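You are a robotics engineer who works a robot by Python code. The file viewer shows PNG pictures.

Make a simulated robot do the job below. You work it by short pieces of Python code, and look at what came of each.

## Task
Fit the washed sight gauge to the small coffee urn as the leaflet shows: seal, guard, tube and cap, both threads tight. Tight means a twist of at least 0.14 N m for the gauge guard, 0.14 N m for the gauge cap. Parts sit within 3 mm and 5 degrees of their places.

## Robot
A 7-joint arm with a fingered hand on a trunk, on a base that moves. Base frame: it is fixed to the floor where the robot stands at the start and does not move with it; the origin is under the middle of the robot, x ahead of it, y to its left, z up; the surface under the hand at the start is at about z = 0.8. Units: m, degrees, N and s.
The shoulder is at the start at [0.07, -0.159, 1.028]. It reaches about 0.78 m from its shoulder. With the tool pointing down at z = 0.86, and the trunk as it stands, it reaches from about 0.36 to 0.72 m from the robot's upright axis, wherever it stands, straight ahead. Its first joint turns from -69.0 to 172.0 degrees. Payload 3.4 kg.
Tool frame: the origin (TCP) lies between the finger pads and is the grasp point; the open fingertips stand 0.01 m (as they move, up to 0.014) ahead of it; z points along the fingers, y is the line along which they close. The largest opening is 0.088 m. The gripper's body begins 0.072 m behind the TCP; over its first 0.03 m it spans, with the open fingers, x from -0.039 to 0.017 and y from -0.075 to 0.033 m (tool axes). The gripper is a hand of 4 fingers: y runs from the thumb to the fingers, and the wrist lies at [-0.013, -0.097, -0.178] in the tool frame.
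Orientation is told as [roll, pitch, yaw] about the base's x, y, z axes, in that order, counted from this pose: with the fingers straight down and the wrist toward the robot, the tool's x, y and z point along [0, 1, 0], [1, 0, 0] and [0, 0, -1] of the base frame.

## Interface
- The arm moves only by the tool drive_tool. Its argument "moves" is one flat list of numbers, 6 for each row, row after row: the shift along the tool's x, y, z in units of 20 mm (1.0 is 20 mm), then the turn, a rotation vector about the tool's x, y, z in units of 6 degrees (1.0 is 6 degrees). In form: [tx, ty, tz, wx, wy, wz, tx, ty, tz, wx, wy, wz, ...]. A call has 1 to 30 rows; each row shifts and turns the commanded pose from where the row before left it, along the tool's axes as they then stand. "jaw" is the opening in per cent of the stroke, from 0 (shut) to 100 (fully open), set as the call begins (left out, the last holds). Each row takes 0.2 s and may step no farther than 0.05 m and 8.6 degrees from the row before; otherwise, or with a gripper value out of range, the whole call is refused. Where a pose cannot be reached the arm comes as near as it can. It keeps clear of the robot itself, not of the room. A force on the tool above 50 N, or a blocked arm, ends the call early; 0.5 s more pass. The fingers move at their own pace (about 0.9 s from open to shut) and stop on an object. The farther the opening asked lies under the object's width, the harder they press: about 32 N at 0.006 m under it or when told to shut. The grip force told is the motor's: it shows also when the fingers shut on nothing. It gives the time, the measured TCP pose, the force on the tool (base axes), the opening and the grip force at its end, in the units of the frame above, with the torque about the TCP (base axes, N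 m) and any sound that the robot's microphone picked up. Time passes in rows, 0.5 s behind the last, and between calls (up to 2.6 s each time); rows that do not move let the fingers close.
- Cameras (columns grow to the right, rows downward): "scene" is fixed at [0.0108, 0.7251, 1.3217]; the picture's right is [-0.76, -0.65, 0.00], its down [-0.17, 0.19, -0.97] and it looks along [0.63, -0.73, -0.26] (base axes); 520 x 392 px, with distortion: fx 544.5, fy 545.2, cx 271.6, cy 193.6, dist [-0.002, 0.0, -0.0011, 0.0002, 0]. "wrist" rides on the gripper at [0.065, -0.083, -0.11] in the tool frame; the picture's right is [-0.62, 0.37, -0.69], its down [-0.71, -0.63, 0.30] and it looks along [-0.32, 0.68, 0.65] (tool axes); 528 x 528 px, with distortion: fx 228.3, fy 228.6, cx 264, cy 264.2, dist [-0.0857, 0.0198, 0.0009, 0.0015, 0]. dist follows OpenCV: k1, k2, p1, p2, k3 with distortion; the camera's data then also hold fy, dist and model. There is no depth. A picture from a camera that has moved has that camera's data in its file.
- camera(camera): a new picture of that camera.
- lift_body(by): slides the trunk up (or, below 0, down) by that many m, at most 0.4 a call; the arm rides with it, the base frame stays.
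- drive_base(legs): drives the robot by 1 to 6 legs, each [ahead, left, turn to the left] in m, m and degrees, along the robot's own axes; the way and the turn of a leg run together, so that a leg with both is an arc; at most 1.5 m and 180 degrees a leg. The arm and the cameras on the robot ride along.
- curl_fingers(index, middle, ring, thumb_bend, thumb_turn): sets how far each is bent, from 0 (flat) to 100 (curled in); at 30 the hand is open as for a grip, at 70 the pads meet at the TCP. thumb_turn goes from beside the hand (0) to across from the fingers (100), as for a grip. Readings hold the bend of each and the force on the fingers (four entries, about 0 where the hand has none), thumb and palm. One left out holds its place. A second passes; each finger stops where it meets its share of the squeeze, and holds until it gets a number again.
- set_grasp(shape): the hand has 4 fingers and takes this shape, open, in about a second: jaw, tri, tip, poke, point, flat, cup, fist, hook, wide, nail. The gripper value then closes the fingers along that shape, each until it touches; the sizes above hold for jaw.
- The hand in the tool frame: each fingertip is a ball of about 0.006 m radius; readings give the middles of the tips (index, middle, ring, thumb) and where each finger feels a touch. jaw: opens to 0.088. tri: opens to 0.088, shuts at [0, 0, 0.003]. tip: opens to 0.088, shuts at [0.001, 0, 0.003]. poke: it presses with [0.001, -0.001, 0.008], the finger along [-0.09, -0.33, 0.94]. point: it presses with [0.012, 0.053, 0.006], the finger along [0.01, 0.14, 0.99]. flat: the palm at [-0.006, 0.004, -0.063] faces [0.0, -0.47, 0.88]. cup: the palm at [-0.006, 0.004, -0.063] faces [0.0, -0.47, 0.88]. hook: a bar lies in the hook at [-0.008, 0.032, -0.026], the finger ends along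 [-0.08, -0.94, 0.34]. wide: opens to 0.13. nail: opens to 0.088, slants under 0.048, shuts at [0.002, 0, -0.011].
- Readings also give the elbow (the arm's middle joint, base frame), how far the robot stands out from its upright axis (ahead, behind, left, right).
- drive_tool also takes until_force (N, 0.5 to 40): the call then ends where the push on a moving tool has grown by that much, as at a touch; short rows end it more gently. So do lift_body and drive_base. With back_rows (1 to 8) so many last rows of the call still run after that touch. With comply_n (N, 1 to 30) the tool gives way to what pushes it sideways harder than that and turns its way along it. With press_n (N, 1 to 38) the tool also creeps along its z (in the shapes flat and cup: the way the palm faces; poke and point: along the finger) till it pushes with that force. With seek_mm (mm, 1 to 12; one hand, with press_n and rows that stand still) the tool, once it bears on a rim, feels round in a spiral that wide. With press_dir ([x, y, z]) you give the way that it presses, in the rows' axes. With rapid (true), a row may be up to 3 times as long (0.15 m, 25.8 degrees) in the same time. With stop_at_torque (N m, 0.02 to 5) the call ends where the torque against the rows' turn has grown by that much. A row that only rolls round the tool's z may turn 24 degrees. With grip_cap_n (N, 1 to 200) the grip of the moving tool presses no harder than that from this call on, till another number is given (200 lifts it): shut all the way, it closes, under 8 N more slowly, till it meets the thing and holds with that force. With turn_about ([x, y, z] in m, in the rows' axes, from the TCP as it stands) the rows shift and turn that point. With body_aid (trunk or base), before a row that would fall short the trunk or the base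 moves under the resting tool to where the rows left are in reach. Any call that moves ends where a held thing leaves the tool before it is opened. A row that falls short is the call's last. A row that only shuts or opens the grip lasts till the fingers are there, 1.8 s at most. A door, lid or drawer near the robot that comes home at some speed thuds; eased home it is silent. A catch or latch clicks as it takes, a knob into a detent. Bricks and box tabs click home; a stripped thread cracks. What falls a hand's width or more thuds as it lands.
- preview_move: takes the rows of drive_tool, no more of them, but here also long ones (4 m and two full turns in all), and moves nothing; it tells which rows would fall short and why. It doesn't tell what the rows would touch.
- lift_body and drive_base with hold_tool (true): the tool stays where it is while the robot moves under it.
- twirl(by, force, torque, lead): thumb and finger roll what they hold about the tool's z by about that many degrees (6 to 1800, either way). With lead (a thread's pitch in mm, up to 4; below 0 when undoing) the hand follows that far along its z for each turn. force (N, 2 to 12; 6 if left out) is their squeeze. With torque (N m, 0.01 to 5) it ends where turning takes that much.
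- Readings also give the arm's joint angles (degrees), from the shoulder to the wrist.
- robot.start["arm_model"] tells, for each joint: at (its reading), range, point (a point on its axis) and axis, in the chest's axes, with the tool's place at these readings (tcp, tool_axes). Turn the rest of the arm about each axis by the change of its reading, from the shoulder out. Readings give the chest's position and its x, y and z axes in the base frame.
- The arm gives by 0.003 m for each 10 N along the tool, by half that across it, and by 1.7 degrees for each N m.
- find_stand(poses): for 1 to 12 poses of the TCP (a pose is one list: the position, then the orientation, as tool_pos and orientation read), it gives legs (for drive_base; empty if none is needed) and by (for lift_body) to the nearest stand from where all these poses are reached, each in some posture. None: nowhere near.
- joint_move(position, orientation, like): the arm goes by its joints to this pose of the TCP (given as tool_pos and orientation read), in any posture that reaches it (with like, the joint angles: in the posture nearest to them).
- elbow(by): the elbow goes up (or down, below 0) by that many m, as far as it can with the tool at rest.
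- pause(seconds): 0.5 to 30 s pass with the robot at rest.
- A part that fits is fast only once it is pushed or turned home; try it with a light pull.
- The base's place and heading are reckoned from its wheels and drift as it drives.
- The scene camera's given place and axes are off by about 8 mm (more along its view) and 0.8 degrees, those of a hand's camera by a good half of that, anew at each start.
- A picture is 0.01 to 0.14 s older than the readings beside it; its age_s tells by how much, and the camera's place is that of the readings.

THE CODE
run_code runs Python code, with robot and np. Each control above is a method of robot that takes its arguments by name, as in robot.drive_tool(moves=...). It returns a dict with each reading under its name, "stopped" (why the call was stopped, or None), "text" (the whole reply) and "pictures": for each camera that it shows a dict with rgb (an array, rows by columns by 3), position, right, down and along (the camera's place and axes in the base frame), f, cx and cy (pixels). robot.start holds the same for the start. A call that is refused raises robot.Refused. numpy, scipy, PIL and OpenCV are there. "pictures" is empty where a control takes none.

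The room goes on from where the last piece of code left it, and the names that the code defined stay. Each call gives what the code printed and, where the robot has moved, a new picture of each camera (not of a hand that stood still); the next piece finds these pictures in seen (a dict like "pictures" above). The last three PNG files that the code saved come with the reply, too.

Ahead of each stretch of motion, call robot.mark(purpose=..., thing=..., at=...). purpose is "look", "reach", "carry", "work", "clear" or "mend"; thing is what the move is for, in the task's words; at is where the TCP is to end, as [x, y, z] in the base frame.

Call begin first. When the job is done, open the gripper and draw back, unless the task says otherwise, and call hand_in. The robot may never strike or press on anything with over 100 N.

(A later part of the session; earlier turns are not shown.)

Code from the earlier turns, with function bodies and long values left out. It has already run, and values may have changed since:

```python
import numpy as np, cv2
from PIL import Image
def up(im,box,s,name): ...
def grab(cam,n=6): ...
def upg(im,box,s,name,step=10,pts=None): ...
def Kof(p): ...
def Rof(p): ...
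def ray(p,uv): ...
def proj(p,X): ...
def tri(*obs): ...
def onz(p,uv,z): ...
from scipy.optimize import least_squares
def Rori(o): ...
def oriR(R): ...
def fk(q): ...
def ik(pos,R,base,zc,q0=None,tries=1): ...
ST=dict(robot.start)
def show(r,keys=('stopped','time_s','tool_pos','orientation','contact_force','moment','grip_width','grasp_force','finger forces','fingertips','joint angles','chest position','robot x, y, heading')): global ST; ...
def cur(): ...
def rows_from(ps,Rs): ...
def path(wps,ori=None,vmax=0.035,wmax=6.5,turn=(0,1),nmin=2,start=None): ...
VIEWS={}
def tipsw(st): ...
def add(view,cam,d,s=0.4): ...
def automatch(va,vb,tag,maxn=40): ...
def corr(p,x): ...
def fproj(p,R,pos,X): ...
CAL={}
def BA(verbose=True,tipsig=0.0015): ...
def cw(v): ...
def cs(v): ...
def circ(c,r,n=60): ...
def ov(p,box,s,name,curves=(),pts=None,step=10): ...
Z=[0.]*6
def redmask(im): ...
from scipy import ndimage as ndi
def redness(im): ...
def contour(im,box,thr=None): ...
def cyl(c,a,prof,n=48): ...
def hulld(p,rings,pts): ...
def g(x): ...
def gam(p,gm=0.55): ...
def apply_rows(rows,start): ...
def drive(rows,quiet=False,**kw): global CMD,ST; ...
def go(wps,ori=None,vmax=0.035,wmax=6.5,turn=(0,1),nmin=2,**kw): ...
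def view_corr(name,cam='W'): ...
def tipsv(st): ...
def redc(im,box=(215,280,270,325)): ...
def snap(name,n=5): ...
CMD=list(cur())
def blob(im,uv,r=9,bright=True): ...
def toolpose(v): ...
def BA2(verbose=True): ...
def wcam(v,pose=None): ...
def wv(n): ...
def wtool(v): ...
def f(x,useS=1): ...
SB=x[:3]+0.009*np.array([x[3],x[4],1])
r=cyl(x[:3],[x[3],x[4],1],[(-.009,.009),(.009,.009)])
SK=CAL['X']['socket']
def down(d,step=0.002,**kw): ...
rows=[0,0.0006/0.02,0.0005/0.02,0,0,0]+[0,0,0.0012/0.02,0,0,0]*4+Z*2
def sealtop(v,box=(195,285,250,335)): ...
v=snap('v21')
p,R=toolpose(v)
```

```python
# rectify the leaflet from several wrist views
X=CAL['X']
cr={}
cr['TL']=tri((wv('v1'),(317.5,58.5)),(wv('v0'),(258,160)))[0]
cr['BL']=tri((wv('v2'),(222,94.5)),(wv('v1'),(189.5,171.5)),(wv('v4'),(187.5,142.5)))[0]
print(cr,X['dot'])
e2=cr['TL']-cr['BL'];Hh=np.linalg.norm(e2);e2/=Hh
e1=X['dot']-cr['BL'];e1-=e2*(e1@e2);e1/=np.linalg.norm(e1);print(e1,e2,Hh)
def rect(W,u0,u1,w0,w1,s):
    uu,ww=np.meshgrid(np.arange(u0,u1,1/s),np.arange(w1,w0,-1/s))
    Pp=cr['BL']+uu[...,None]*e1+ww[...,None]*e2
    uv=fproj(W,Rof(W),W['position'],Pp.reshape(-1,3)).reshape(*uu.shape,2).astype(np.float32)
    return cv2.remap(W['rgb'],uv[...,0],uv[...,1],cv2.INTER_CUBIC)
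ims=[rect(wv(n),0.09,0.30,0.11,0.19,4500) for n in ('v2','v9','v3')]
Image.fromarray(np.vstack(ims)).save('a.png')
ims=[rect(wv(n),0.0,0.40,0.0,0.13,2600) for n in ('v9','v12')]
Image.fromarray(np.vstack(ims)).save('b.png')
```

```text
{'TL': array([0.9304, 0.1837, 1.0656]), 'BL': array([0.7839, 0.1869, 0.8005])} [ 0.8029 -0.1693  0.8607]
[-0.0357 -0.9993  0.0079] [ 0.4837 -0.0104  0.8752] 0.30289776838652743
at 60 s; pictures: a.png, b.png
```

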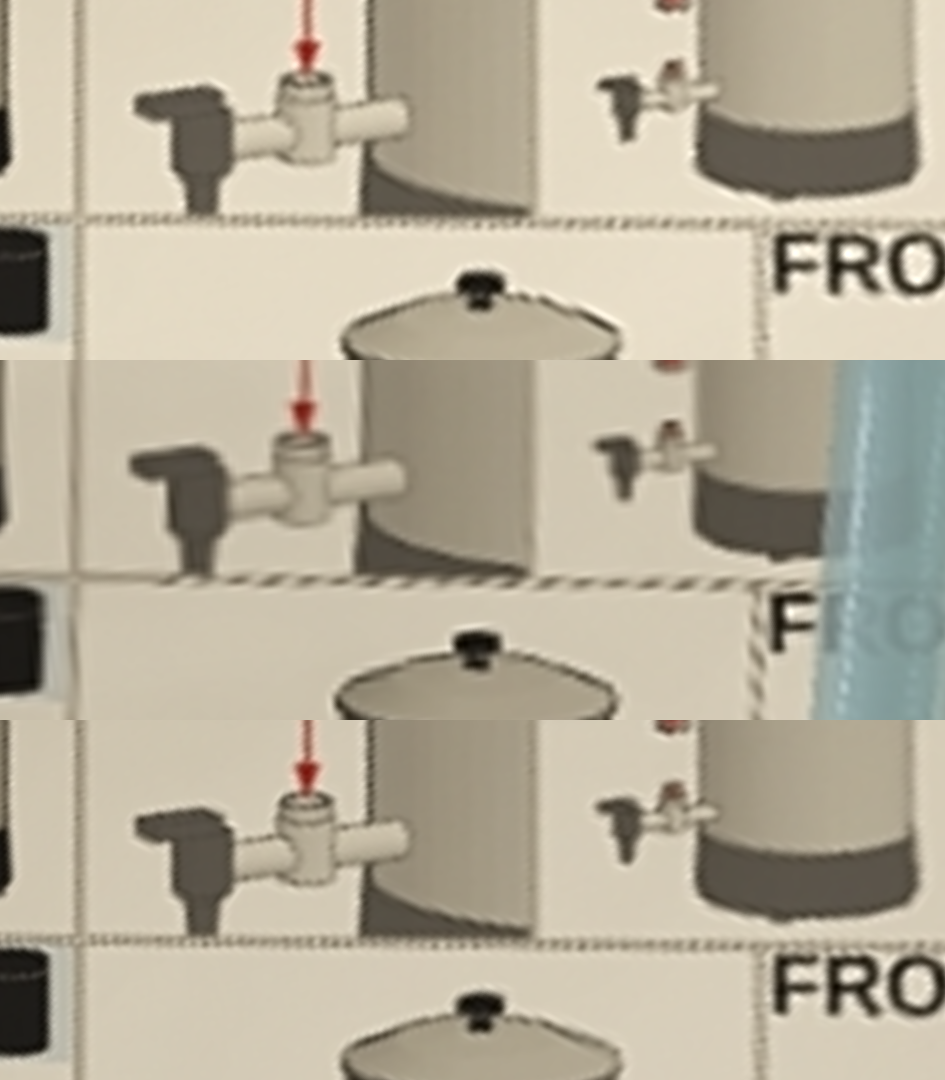

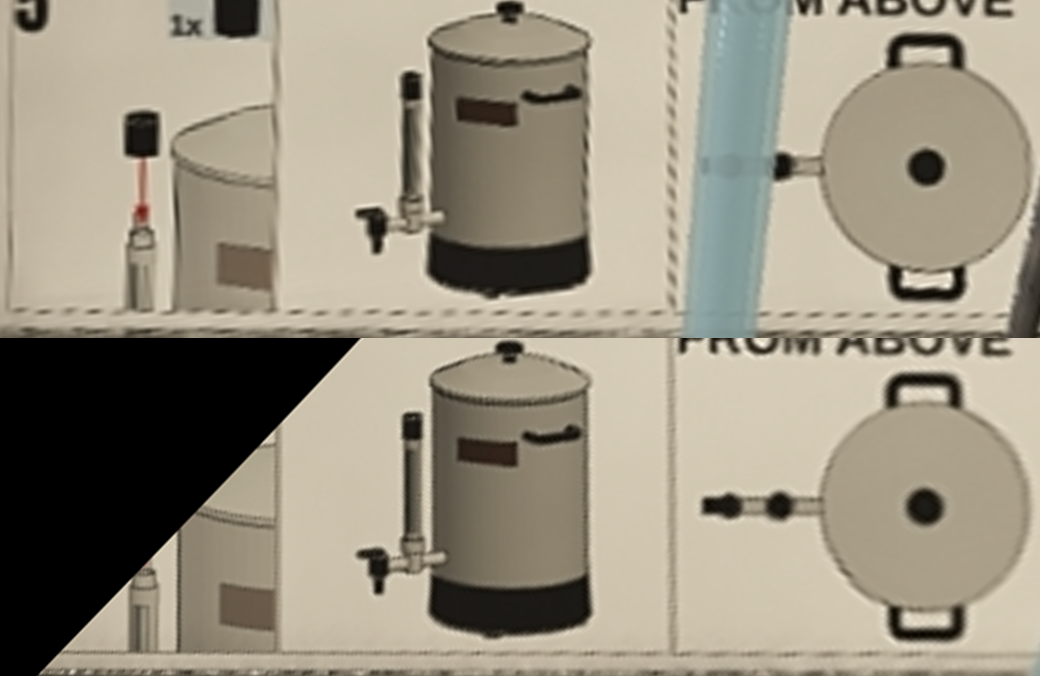

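```python
G=CAL['X']['guardtop']
robot.mark(purpose='reach',thing='gauge guard',at=[float(G[0]),float(G[1]),0.969])
rows=path([[0.565,0.325,1.03],[0.54,0.15,1.06],[G[0],G[1]+0.01,1.07],[G[0],G[1],1.012]],[0,0,-30],vmax=0.04,start=CMD,turn=(0.15,0.9))
print(len(rows)//6,robot.preview_move(moves=rows)['text'])
print(np.array([apply_rows(rows[:6*i],CMD)[0] for i in range(1,len(rows)//6+1)]))
drive(rows,jaw=46)
v=snap('v22');W=wcam(v)
ov(W,(150,250,290,370),7,'a.png',[circ(G,.008),circ(G-[0,0,.012],.011),circ(G-[0,0,.028],.011),circ([G[0],G[1],.807],.016)])
ov(cs(v),(300,190,390,335),7,'b.png',[circ(G,.008)])
ov(cs(v),(135,325,180,375),16,'c.png',[circ(SK+[0,0,.011],.009)])
```

```text
15 every row is in reach
fingertips at the last pose, as now bent (base frame): [[0.558, -0.097, 1.008], [0.55, -0.108, 1.008], [0.532, -0.114, 1.057], [0.541, -0.095, 1.008]]
[[ 0.5695  0.3292  0.9588]
 [ 0.5673  0.3195  0.9781]
 [ 0.5634  0.2933  1.0004]
 [ 0.5595  0.2587  1.0169]
 [ 0.5562  0.222   1.0285]
 [ 0.5536  0.1845  1.0369]
 [ 0.5514  0.1464  1.043 ]
 [ 0.5498  0.1081  1.0473]
 [ 0.5485  0.0696  1.0497]
 [ 0.5477  0.031   1.0502]
 [ 0.5473 -0.0076  1.0485]
 [ 0.5473 -0.0458  1.0435]
 [ 0.5476 -0.079   1.0334]
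 [ 0.548  -0.0962  1.0202]
 [ 0.548  -0.0996  1.012 ]]
stopped None
time_s 64.1
tool_pos [0.5478, -0.0995, 1.0116]
orientation [-0.1, 0.3, -29.9]
contact_force [-0.4, 0.4, 1.3]
moment [0.0, 0.02, -0.01]
grip_width 0.0408
grasp_force 0.1
finger forces [0.1, 0.0, 0.0, 0.0, 0.0, 0.0]
fingertips [[0.0066, 0.0263, 0.0031], [-0.0076, 0.0261, 0.0027], [-0.0204, -0.0061, -0.0459], [0.0002, -0.0275, 0.0025]]
joint angles [149.1, 96.7, 32.3, 112.0, 56.6, 69.4, -127.6]
chest position [0.091, 0.3126, 1.2028]
robot x, y, heading [0.0938, 0.3157, -0.2]
cmd [ 0.548  -0.0996  1.012 ] [  0.   0. -30.] err mm [-0.2172  0.1088 -0.4   ]
at 64 s; pictures: scene, wrist, a.png, b.png, c.png
```

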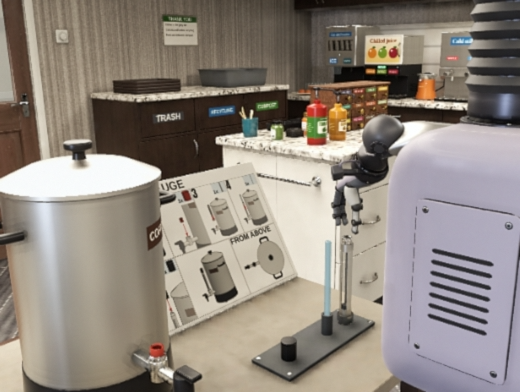

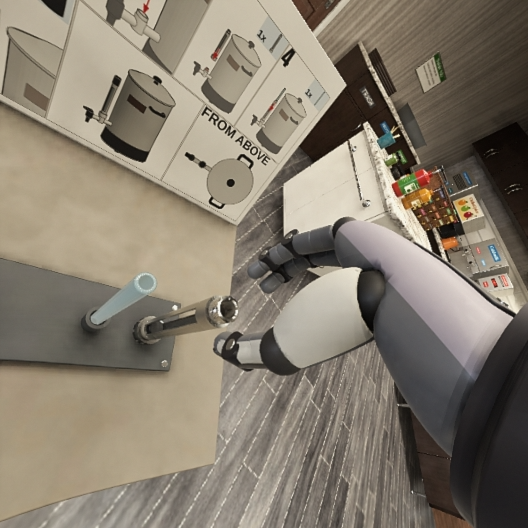

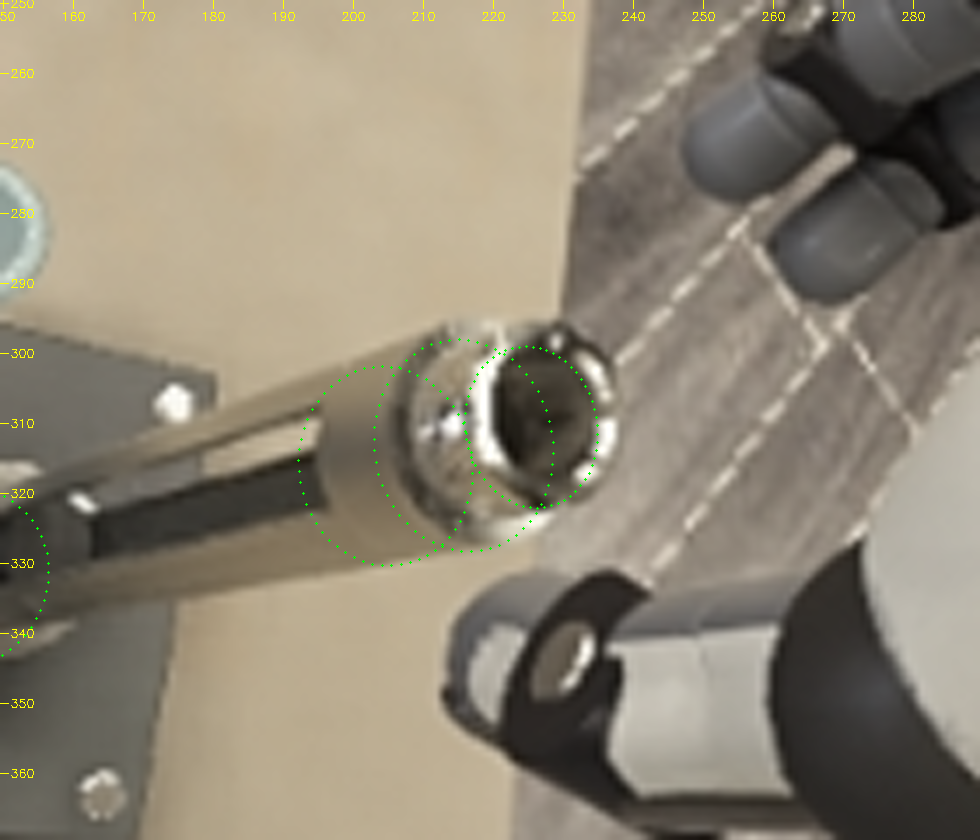

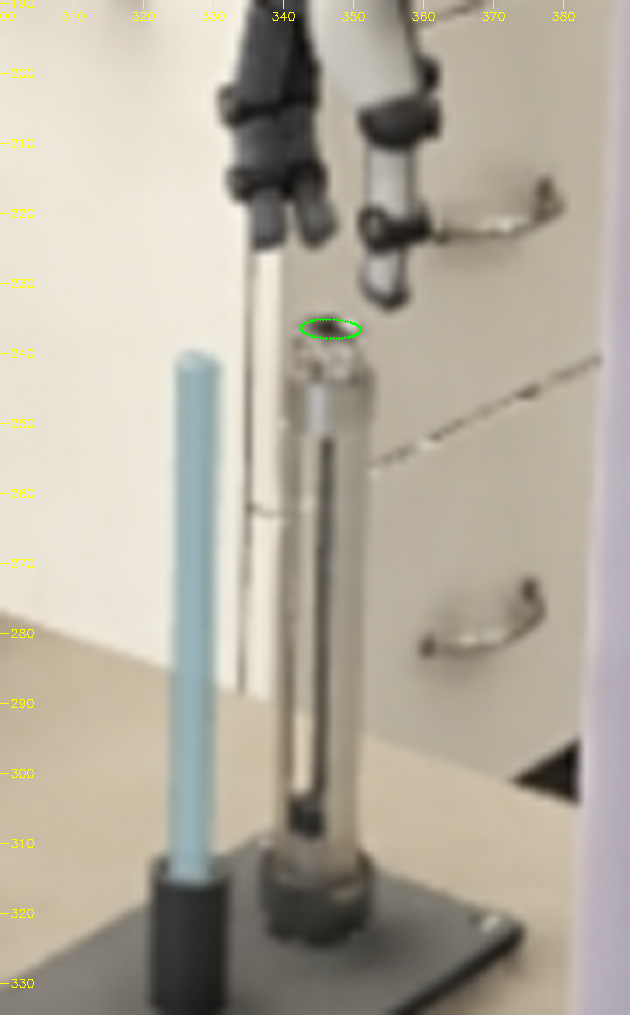

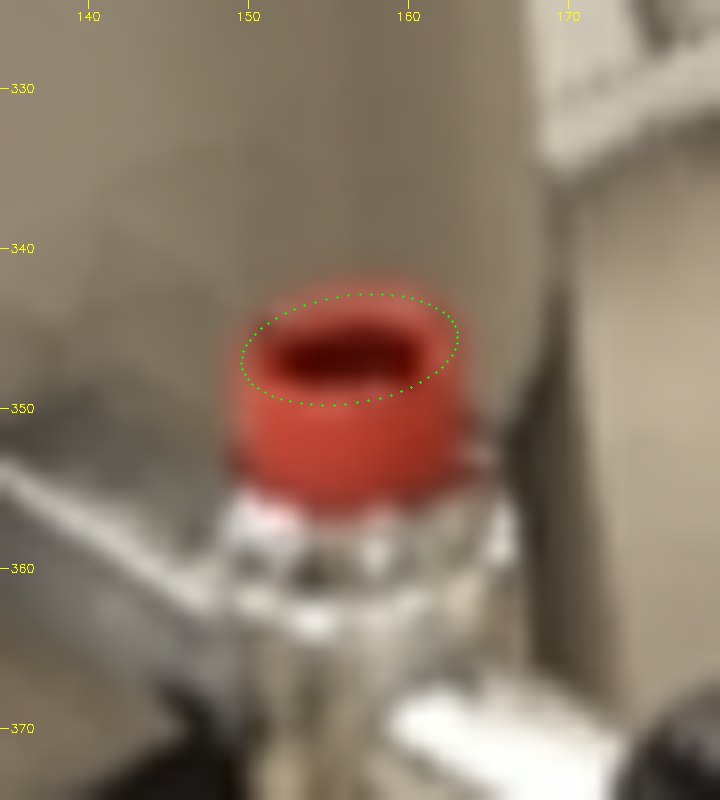

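```python
upg(v['W']['rgb'],(70,260,190,360),8,'a.png')
add('v22','W',dict(guardtop=(227.5,309.3),screwC=(164,363),dot=tuple(blob(v['W']['rgb'],(230,183),8,False))),0.5)
add('v22','S',{'#0':(337.8,222.2),'#3':(354.6,230.3)},0.6)
BA2(False);X=CAL['X'];G=X['guardtop'];print(G,X['tubetop'],X['socket'],CAL['pose']['v22'][0])
gx,gy=G[:2]
def gmodel(top,ax=(0,0,-1)):
    return cyl(top,ax,[(0,.0085),(.012,.0085),(.012,.011),(.028,.011),(.160,.011),(.163,.016),(.179,.016)])
ov(wv('v4'),(220,350,400,420),6,'b.png',gmodel(G))
ov(wv('v3'),(315,355,400,420),11,'c.png',gmodel(G))
```

```text
[ 0.5489 -0.1008  0.9862] [ 0.5505 -0.0414  0.9931] [0.569  0.3321 0.9287] [ 0.5474 -0.0996  1.0106]
at 64 s; pictures: a.png, b.png, c.png
```

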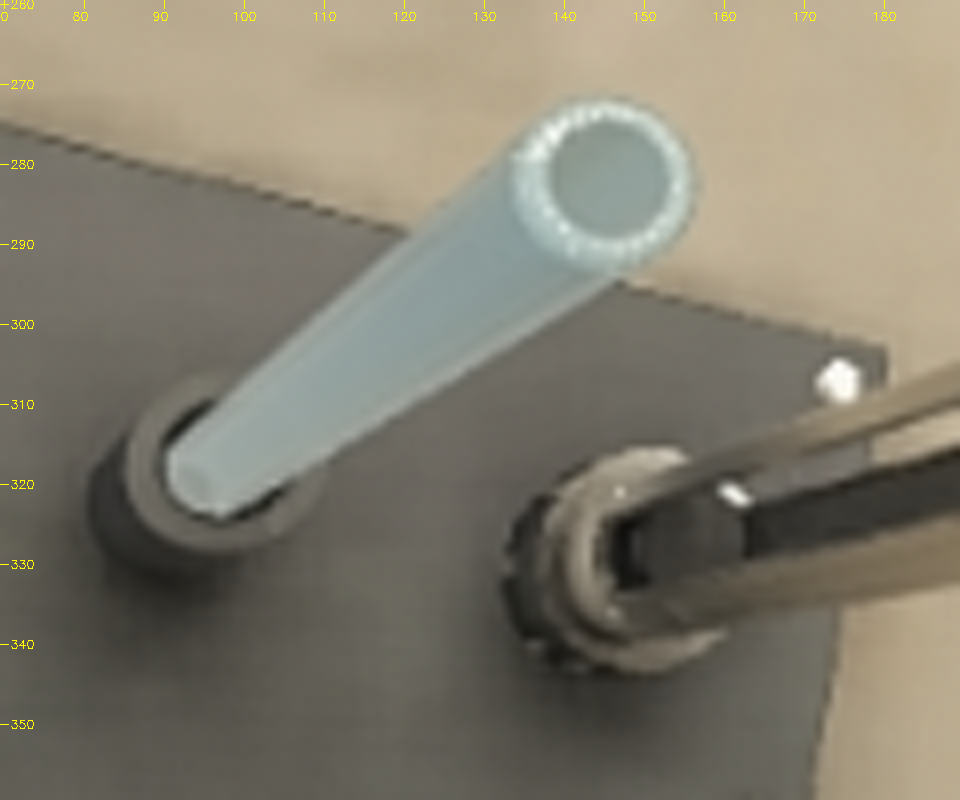

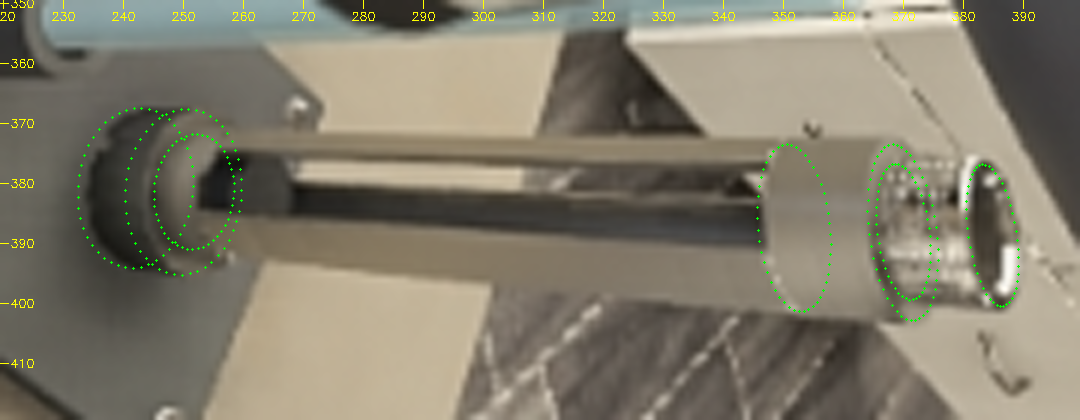

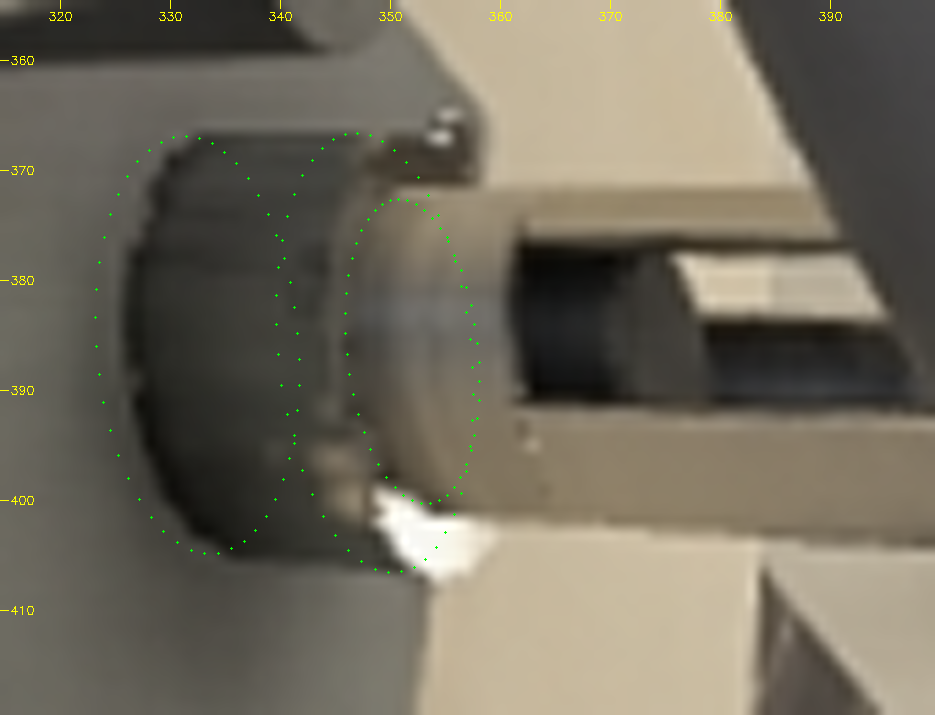

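```python
add('v22','W',dict(tubetop=(145.3,282)),0.5)
p,R=CAL['pose']['v22'];p=(p*2+CMD[0])/3
d=(G+[0,0,-0.020]-R@np.array([0,-0.0003,0.003]))-p
go([CMD[0]+d*[1,1,0.5],CMD[0]+d],None,vmax=0.011)
v=snap('v23')
drive(Z,jaw=0,grip_cap_n=9)
v=snap('v24')
ov(wcam(VIEWS['v23']),(200,255,310,355),8,'a.png',gmodel(G)[:4])
ov(wcam(v),(200,255,310,355),8,'b.png',gmodel(G)[:4])
ov(cs(v),(315,210,380,335),8,'c.png')
```

```text
stopped None
time_s 65.8
tool_pos [0.5502, -0.102, 0.9693]
orientation [-0.2, 0.3, -29.9]
contact_force [0.0, -0.5, -0.7]
moment [0.01, -0.01, 0.01]
grip_width 0.0408
grasp_force 0.2
finger forces [0.0, 0.0, 0.0, 0.0, 0.1, 0.0]
fingertips [[0.0066, 0.0263, 0.0031], [-0.0076, 0.0261, 0.0027], [-0.0204, -0.0061, -0.0459], [0.0002, -0.0275, 0.0025]]
joint angles [145.8, 94.6, 26.8, 110.3, 53.3, 61.6, -122.8]
chest position [0.0911, 0.3126, 1.2028]
robot x, y, heading [0.0938, 0.3157, -0.2]
cmd [ 0.5495 -0.1009  0.9701] [  0.   0. -30.] err mm [ 0.6597 -1.0575 -0.8077]
stopped None
time_s 67.7
tool_pos [0.5501, -0.102, 0.9693]
orientation [-0.1, 0.3, -29.9]
contact_force [-0.1, -0.4, 0.6]
moment [0.0, -0.03, 0.01]
grip_width 0.0172
grasp_force 7.0
finger forces [2.8, 3.3, 0.0, 0.0, 5.9, 0.0]
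fingertips [[0.0083, 0.013, 0.0031], [-0.0066, 0.0148, 0.0034], [-0.0218, -0.0066, -0.0514], [0.0, -0.0158, 0.0011]]
joint angles [145.8, 94.6, 26.8, 110.3, 53.3, 61.6, -122.8]
chest position [0.091, 0.3126, 1.2028]
robot x, y, heading [0.0938, 0.3157, -0.2]
cmd [ 0.5495 -0.1009  0.9701] [  0.   0. -30.] err mm [ 0.5597 -1.0575 -0.8077]
at 68 s; pictures: scene, wrist, a.png, b.png, c.png
```

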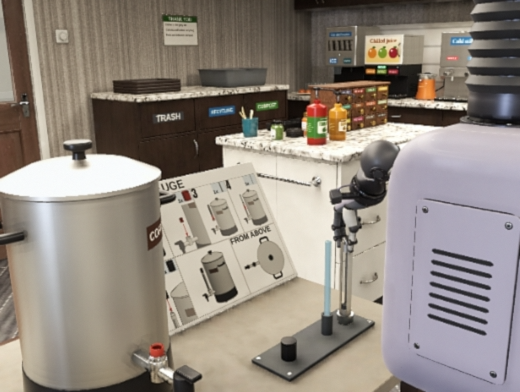

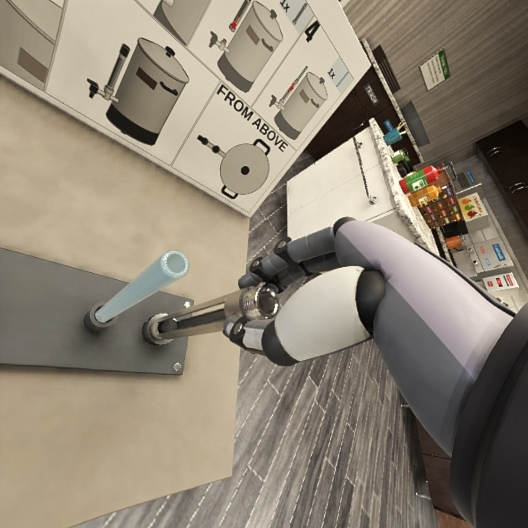

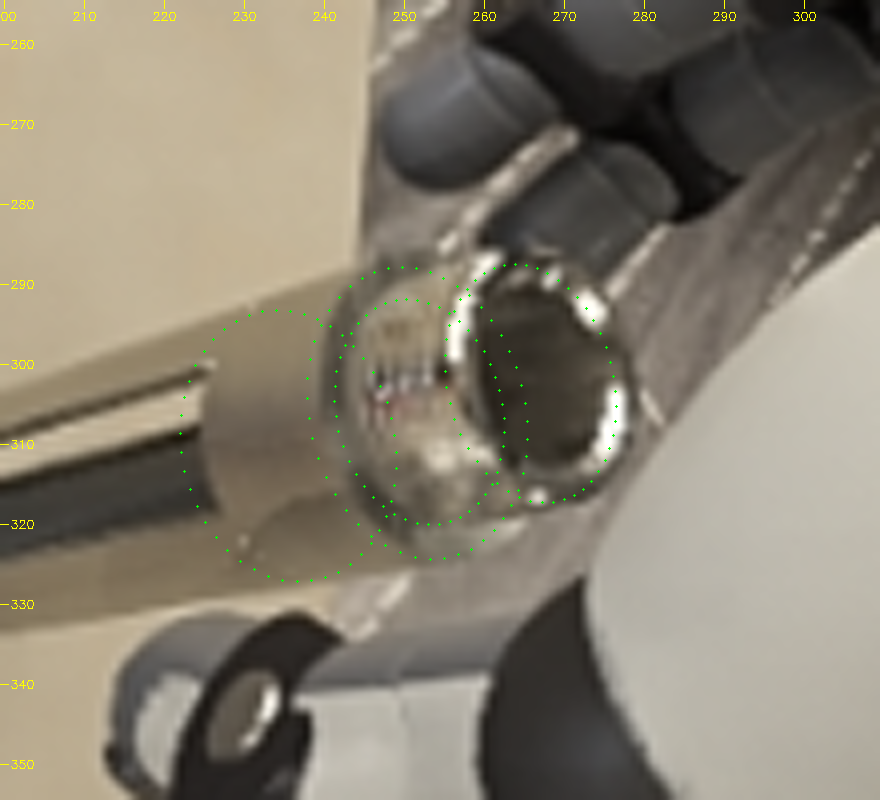

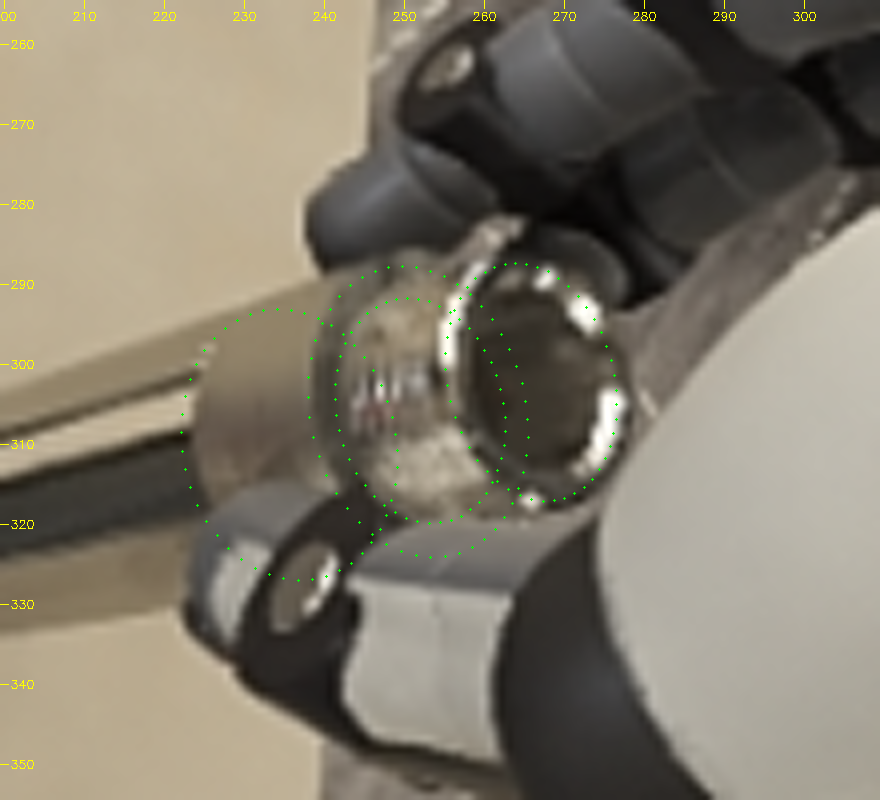

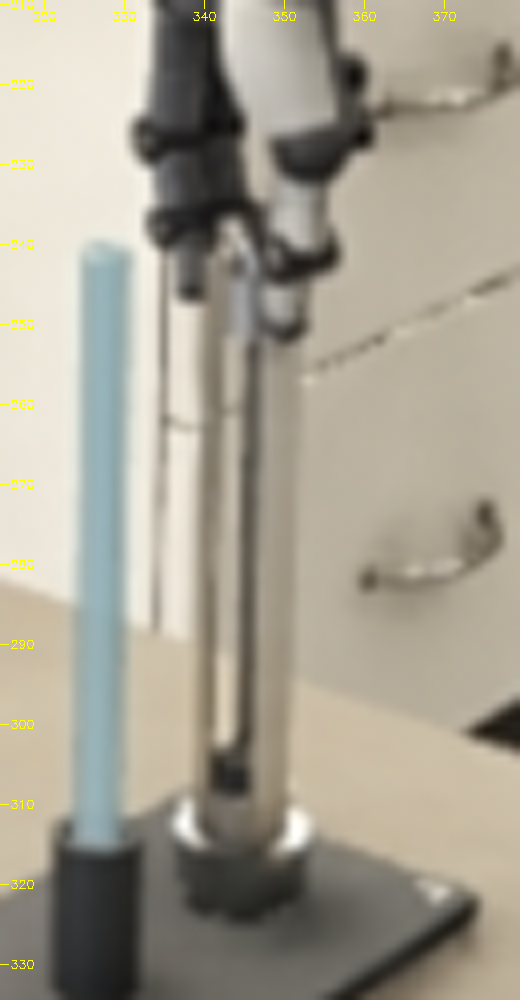

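```python
robot.mark(purpose='carry',thing='gauge guard',at=[0.569,0.332,1.085])
go([CMD[0]+[0,0,0.062]],None,vmax=0.01,until_force=8)
v=snap('v25')
p,R=toolpose(v);G2=G+[0,0,.062]
ov(wcam(v),(135,265,295,365),7,'a.png',gmodel(G2))
ov(cs(v),(315,185,380,335),7,'c.png',gmodel(G2)[-2:])
```

```text
stopped None
time_s 70.8
tool_pos [0.5495, -0.101, 1.0314]
orientation [-0.1, 0.3, -29.9]
contact_force [-0.7, -0.1, -0.4]
moment [0.0, -0.02, 0.0]
grip_width 0.0168
grasp_force 8.9
finger forces [4.0, 4.2, 0.0, 0.1, 7.7, 0.0]
fingertips [[0.0064, 0.0135, 0.0027], [-0.0074, 0.0144, 0.0025], [-0.0211, -0.0035, -0.0553], [-0.0008, -0.0154, 0.0024]]
joint angles [149.9, 95.6, 34.6, 111.4, 59.1, 71.6, -129.0]
chest position [0.0911, 0.3125, 1.2028]
robot x, y, heading [0.0938, 0.3157, -0.2]
cmd [ 0.5495 -0.1009  1.0321] [  0.   0. -30.] err mm [-0.0403 -0.0575 -0.7077]
at 71 s; pictures: scene, wrist, a.png, c.png
```

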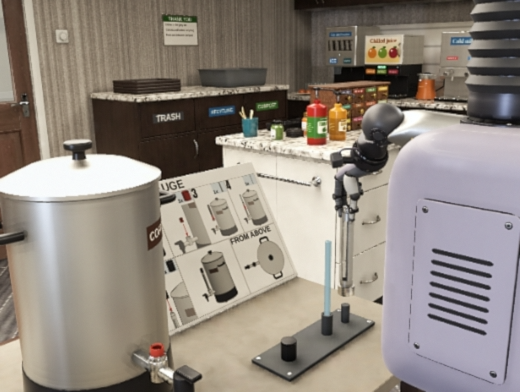

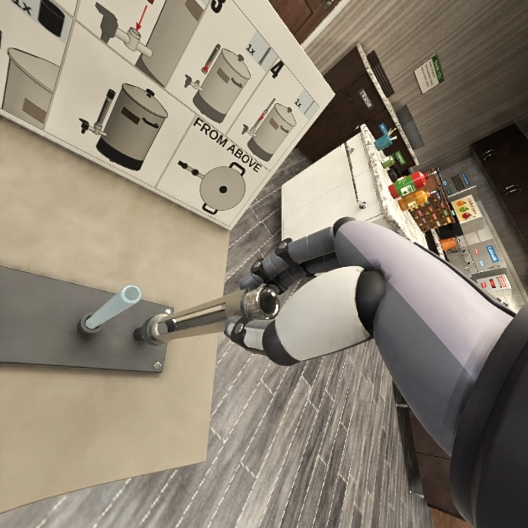

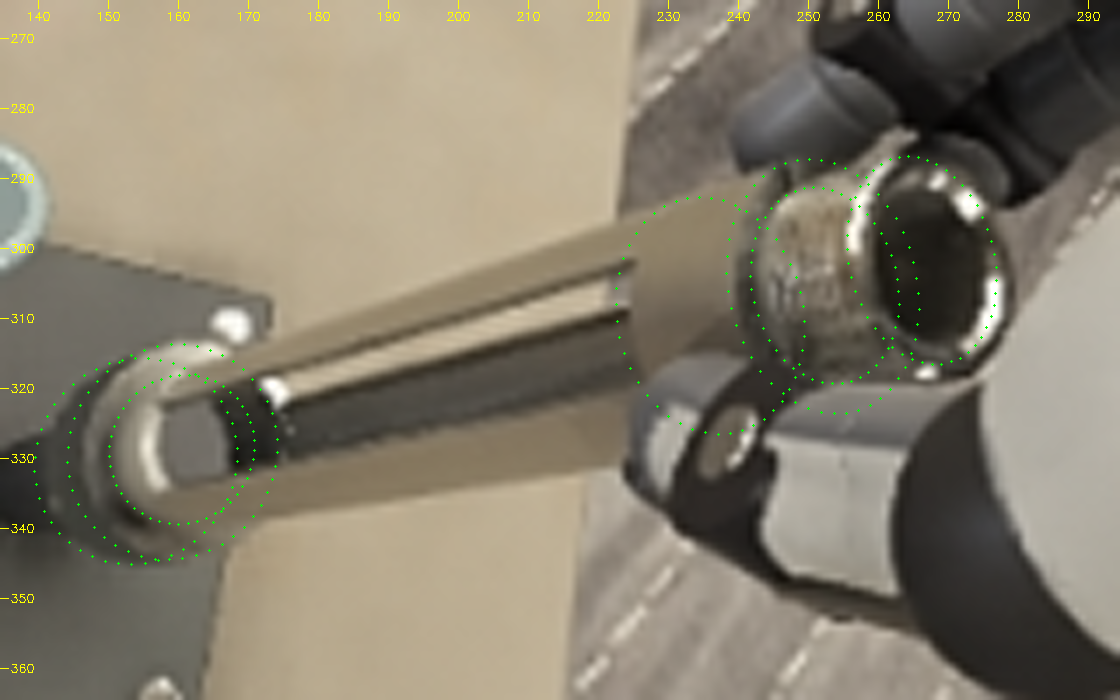

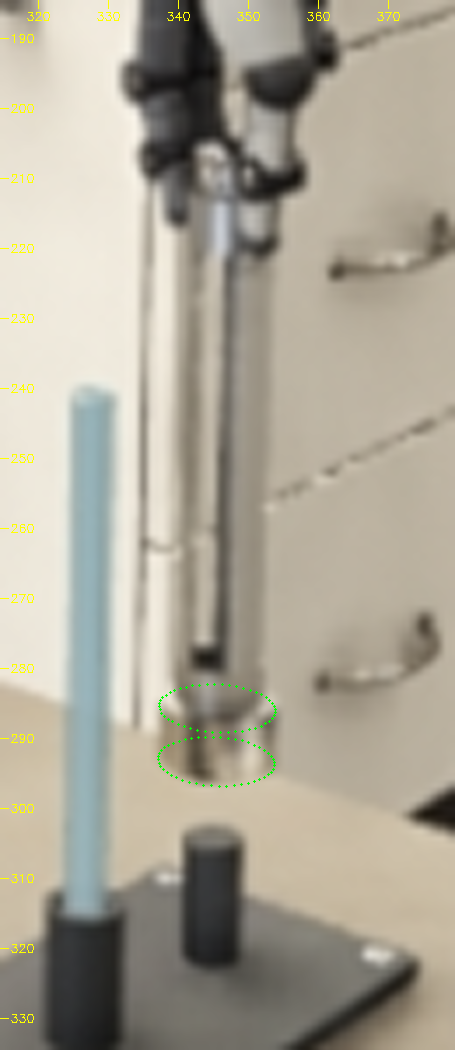

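```python
S=cs(VIEWS['v0']);Wv=wv('v0')
rimW=[(111,32),(108,45),(110,62),(118,83),(130,103),(150,126),(175,143),(200,153),(222,155),(238,150),(245,138),(243,122)]
rimS=[(10,196),(40,201.5),(80,200),(120,193),(145,186),(158,178),(161,171)]
def f(x):
    c=circ(x[:3],x[3],400);a=proj(Wv,c);b=proj(S,c)
    return np.r_[[np.linalg.norm(a-q,axis=1).min() for q in rimW],[np.linalg.norm(b-q,axis=1).min() for q in rimS]]
s_=least_squares(f,[.729,.327,1.15,.11],x_scale=.002,diff_step=1e-3);print(s_.x,s_.fun.round(1));RIM=s_.x
rows=path([[0.46,-0.11,1.07],[0.49,0.02,1.13],[0.545,0.25,1.14],[SK[0],SK[1],1.122]],[0,0,-60],vmax=0.03,start=CMD,turn=(0.15,0.8))
print(len(rows)//6,robot.preview_move(moves=rows)['text'])
T=CAL['X']['tubetop']
hand=np.array([[.018,.047,-.03],[.02,.035,-.06],[-.039,.045,-.03],[.015,.03,0],[.085,-.083,-.11],[.02,-.02,-.08]])
for i in range(1,len(rows)//6+1):
    p,R=apply_rows(rows[:6*i],CMD);print(p,'tube',round(np.linalg.norm((p-T)[:2]),3),'urn',round(np.linalg.norm((p+hand@R.T)[:,:2]-RIM[:2],axis=1).min()-RIM[3],3))
```

```text
[0.7317 0.3282 1.1486 0.1151] [1.1 1.3 1.5 0.6 1.  2.4 1.2 0.8 2.6 1.1 1.2 1.1 1.4 1.6 1.6 0.3 0.4 1.1 2. ]
20 every row is in reach
fingertips at the last pose, as now bent (base frame): [[0.582, 0.325, 1.117], [0.569, 0.317, 1.117], [0.549, 0.326, 1.176], [0.56, 0.346, 1.119]]
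[ 0.5435 -0.1013  1.0348] tube 0.06 urn 0.267
[ 0.5294 -0.0999  1.0423] tube 0.062 urn 0.274
[ 0.5114 -0.0891  1.0562] tube 0.062 urn 0.277
[ 0.5006 -0.0676  1.0708] tube 0.056 urn 0.267
[ 0.4967 -0.0422  1.0827] tube 0.054 urn 0.247
[ 0.4966 -0.0156  1.0923] tube 0.06 urn 0.225
[0.4987 0.0115 1.1003] tube 0.074 urn 0.201
[0.5021 0.0388 1.107 ] tube 0.094 urn 0.177
[0.5065 0.0662 1.1127] tube 0.116 urn 0.153
[0.5115 0.0936 1.1174] tube 0.141 urn 0.13
[0.517  0.1211 1.1212] tube 0.166 urn 0.109
[0.523  0.1487 1.1243] tube 0.192 urn 0.088
[0.5292 0.1762 1.1267] tube 0.219 urn 0.07
[0.5357 0.2037 1.1283] tube 0.246 urn 0.055
[0.5424 0.2312 1.1291] tube 0.273 urn 0.044
[0.5493 0.2587 1.129 ] tube 0.3 urn 0.042
[0.5564 0.2861 1.1278] tube 0.328 urn 0.039
[0.5629 0.3106 1.1256] tube 0.352 urn 0.024
[0.5672 0.3259 1.1232] tube 0.368 urn 0.015
[0.569  0.3321 1.122 ] tube 0.374 urn 0.012
at 71 s; pictures: scene, wrist
```

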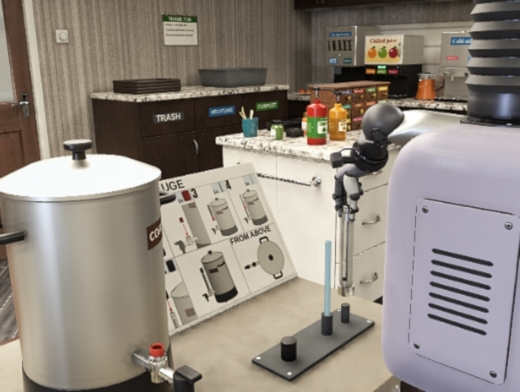

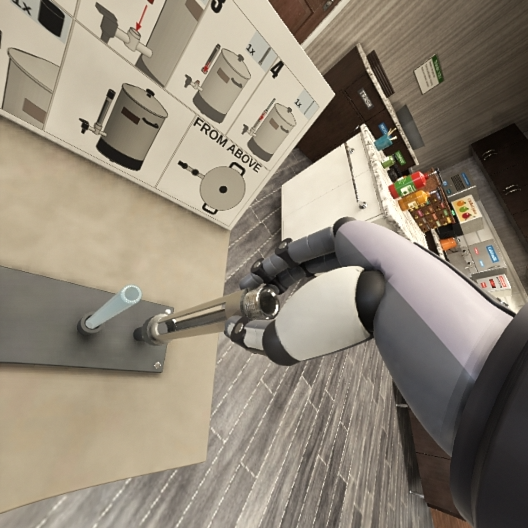

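```python
rows=path([[0.46,-0.11,1.07],[0.49,0.02,1.13],[0.54,0.25,1.135],[SK[0]-0.002,SK[1],1.115]],[0,0,-62],vmax=0.03,start=CMD,turn=(0.15,0.8))
drive(rows)
v=snap('v26');p,R=toolpose(v);print(p);print(ST['text'])
top=p+R@np.array([0,0,-0.0165])
gm=gmodel(top,R[:,2]);gm[-1]=gm[-1]-R[:,2]*0.0015
ov(wcam(v),(120,265,295,365),6,'a.png',gm+[circ(SK,.012)])
ov(cs(v),(115,185,200,392),5,'b.png',gm[-2:])
ov(cs(v),(130,305,185,375),14,'c.png',gm[-2:])
```

```text
stopped None
time_s 76.1
tool_pos [0.567, 0.3326, 1.1141]
orientation [-0.5, 0.1, -61.8]
contact_force [0.2, 1.0, -0.5]
moment [-0.02, -0.01, 0.02]
grip_width 0.0168
grasp_force 9.3
finger forces [3.9, 4.1, 0.0, 0.1, 7.4, 0.1]
fingertips [[0.0064, 0.0135, 0.0027], [-0.0074, 0.0144, 0.0025], [-0.0211, -0.0035, -0.0553], [-0.0013, -0.0148, 0.0018]]
joint angles [127.6, 5.2, 63.6, 90.6, 102.7, 97.8, -46.2]
chest position [0.0923, 0.3147, 1.2046]
robot x, y, heading [0.0938, 0.3157, -0.2]
cmd [0.567  0.3321 1.115 ] [  0.   0. -62.] err mm [ 0.0258  0.4615 -0.9   ]
[0.567  0.3321 1.1144]
time_s: 76.1
tool_pos: [0.567, 0.3326, 1.1141]
orientation: [-0.5, 0.1, -61.8]
contact_force: [0.2, 1.0, -0.5]
moment: [-0.02, -0.01, 0.02]
grip_width: 0.0168
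grasp_force: 9.3
shape: tri
bend: [63.0, 62.0, 100.0, 62.0, 100.0]
finger forces: [3.9, 4.1, 0.0, 0.1, 7.4, 0.1]
fingertips: [[0.0064, 0.0135, 0.0027], [-0.0074, 0.0144, 0.0025], [-0.0211, -0.0035, -0.0553], [-0.0013, -0.0148, 0.0018]]
touch: [[0.0055, 0.0098, 0.0026], [-0.0062, 0.0108, 0.0028], -, [-0.0012, -0.0115, 0.0024]]
joint angles: [127.6, 5.2, 63.6, 90.6, 102.7, 97.8, -46.2]
elbow: [0.3921, 0.1563, 1.3662]
joints allow a turn about the tool's z of: [260.0, -120.0]
trunk travel left (down, up): [-0.826, 0.014]
robot x, y, heading: [0.0938, 0.3157, -0.2]
stands out: [0.508, 0.236, 0.254, 0.254]
chest position: [0.0923, 0.3147, 1.2046]
chest axes: [[1.0, -0.0037, -0.0008], [0.0037, 1.0, 0.0005], [0.0008, -0.0005, 1.0]]
at 76 s; pictures: scene, wrist, a.png, b.png, c.png
```

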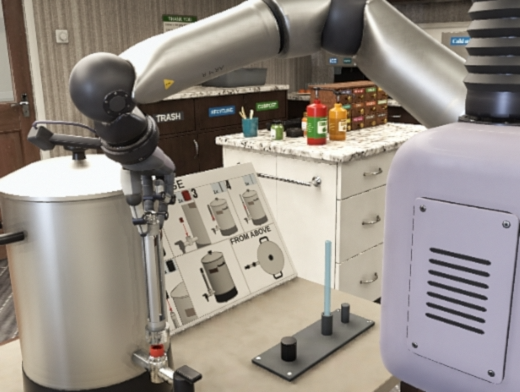

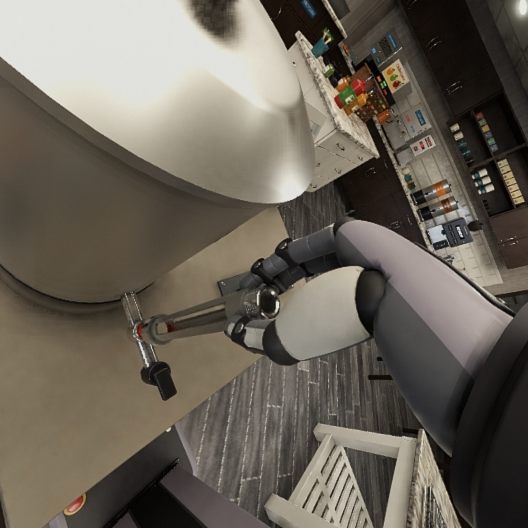

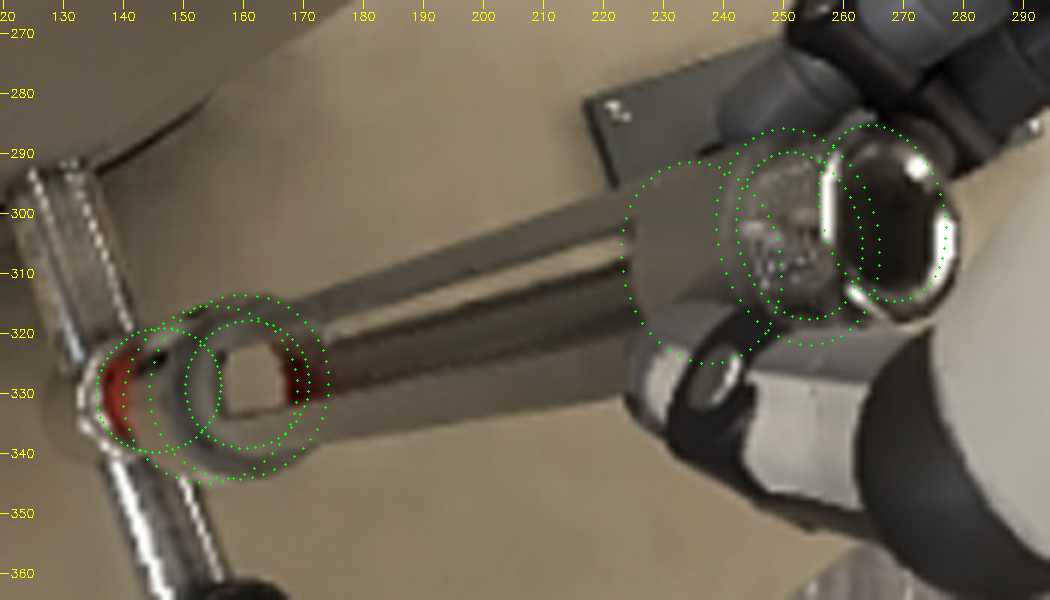

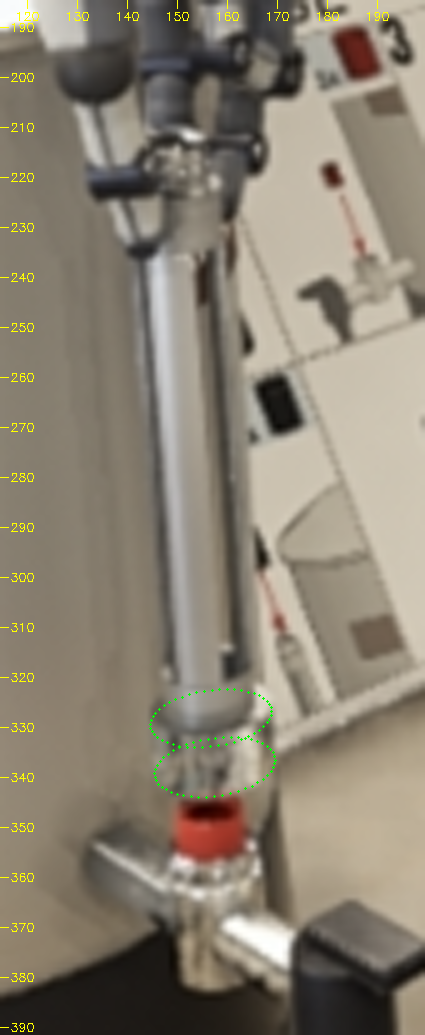

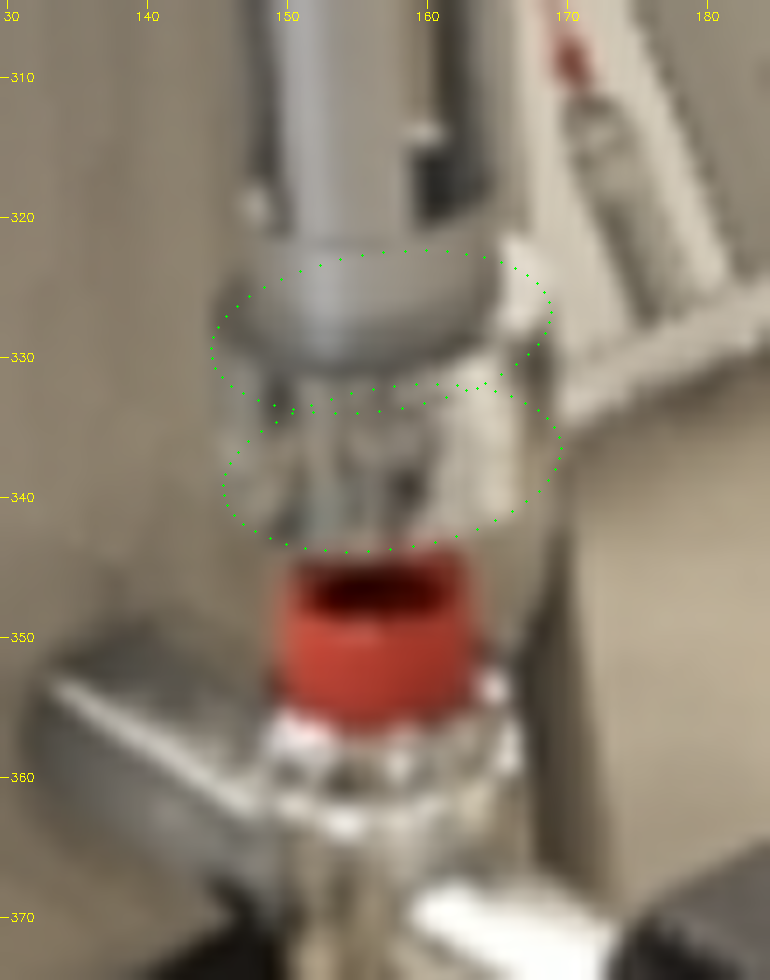

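```python
WT=wtool(v);S=cs(v)
def onplane_tool(uv,z): return onz(WT,uv,z)
topT=onplane_tool((268.2,302.4),-0.0165);print('top in tool',topT)
# body silhouette edges in the wrist picture (upper and lower), scene picture (left and right)
def edge_scan(im,p0,p1,n=41):
    t=np.linspace(0,1,n);P=np.array(p0)[None]*(1-t[:,None])+np.array(p1)[None]*t[:,None]
    val=np.stack([ndi.map_coordinates(im[...,c].astype(float),[P[:,1],P[:,0]],order=3) for c in range(3)],1)
    g=np.linalg.norm(np.gradient(val,axis=0),axis=1);k=np.argmax(g);w=np.clip(g-0.6*g[k],0,None);w[np.abs(np.arange(n)-k)>6]=0
    return (P*w[:,None]).sum(0)/w.sum(),g[k]
im=v['W']['rgb']
E=[edge_scan(im,(x,y-2.2),(x,y+2.2))[0] for x,y in [(180,311.5),(190,308),(200,304.5),(210,301),(180,337),(190,335.5),(200,334),(210,332.5),(220,331)]]
print(np.array(E))
def f(x):
    a=np.array([x[0],x[1],-0.0165]);b=np.array([x[2],x[3],0.161]);ax=(b-a)/np.linalg.norm(b-a)
    r=cyl(a,ax,[(0.012,x[4]),(0.16,x[4])],120)
    return np.r_[hulld(WT,r,np.array(E))/0.4,(proj(WT,a)[0]-[268.2,302.4])/0.6,(proj(S,p+R@(b-0.005*ax))[0][0]-157.0)/0.4,(x[0]+0.0008)/0.0008,(x[1]+0.0003)/0.0008]
s_=least_squares(f,[0,0,0,0,.0113],x_scale=.001);x=s_.x;print(x*1e3,s_.fun.round(1))
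GT=np.array([x[0],x[1],-0.0165]);GB=np.array([x[2],x[3],0.161])
print('top',p+R@GT,'bottom',p+R@GB,'socket',SK)
gm=gmodel(p+R@GT,R@(GB-GT));gm[-1]=gm[-1]-R[:,2]*0.0015
ov(wcam(v),(122,305,182,355),16,'a.png',gm[-3:]+[circ(SK,.012),circ(SK-[0,0,.007],.013)],step=5)
ov(wcam(v),(122,305,182,355),16,'b.png',step=5)
```

```text
top in tool [-0.0015 -0.0007 -0.0165]
[[180.     310.4872]
 [190.     306.9923]
 [200.     303.5484]
 [210.     300.1961]
 [180.     337.6281]
 [190.     336.2284]
 [200.     334.4828]
 [210.     333.2444]
 [220.     331.4502]]
[-1.3903 -0.6595  0.135  -0.7208 11.9208] [-0.1  0.   0.1 -0.1 -0.2  0.2 -0.3  0.5 -0.1 -0.1 -0.2  0.  -0.7 -0.4]
top [0.5656 0.3321 1.1309] bottom [0.5654 0.3323 0.9534] socket [0.569  0.3321 0.9287]
at 76 s; pictures: a.png, b.png
```

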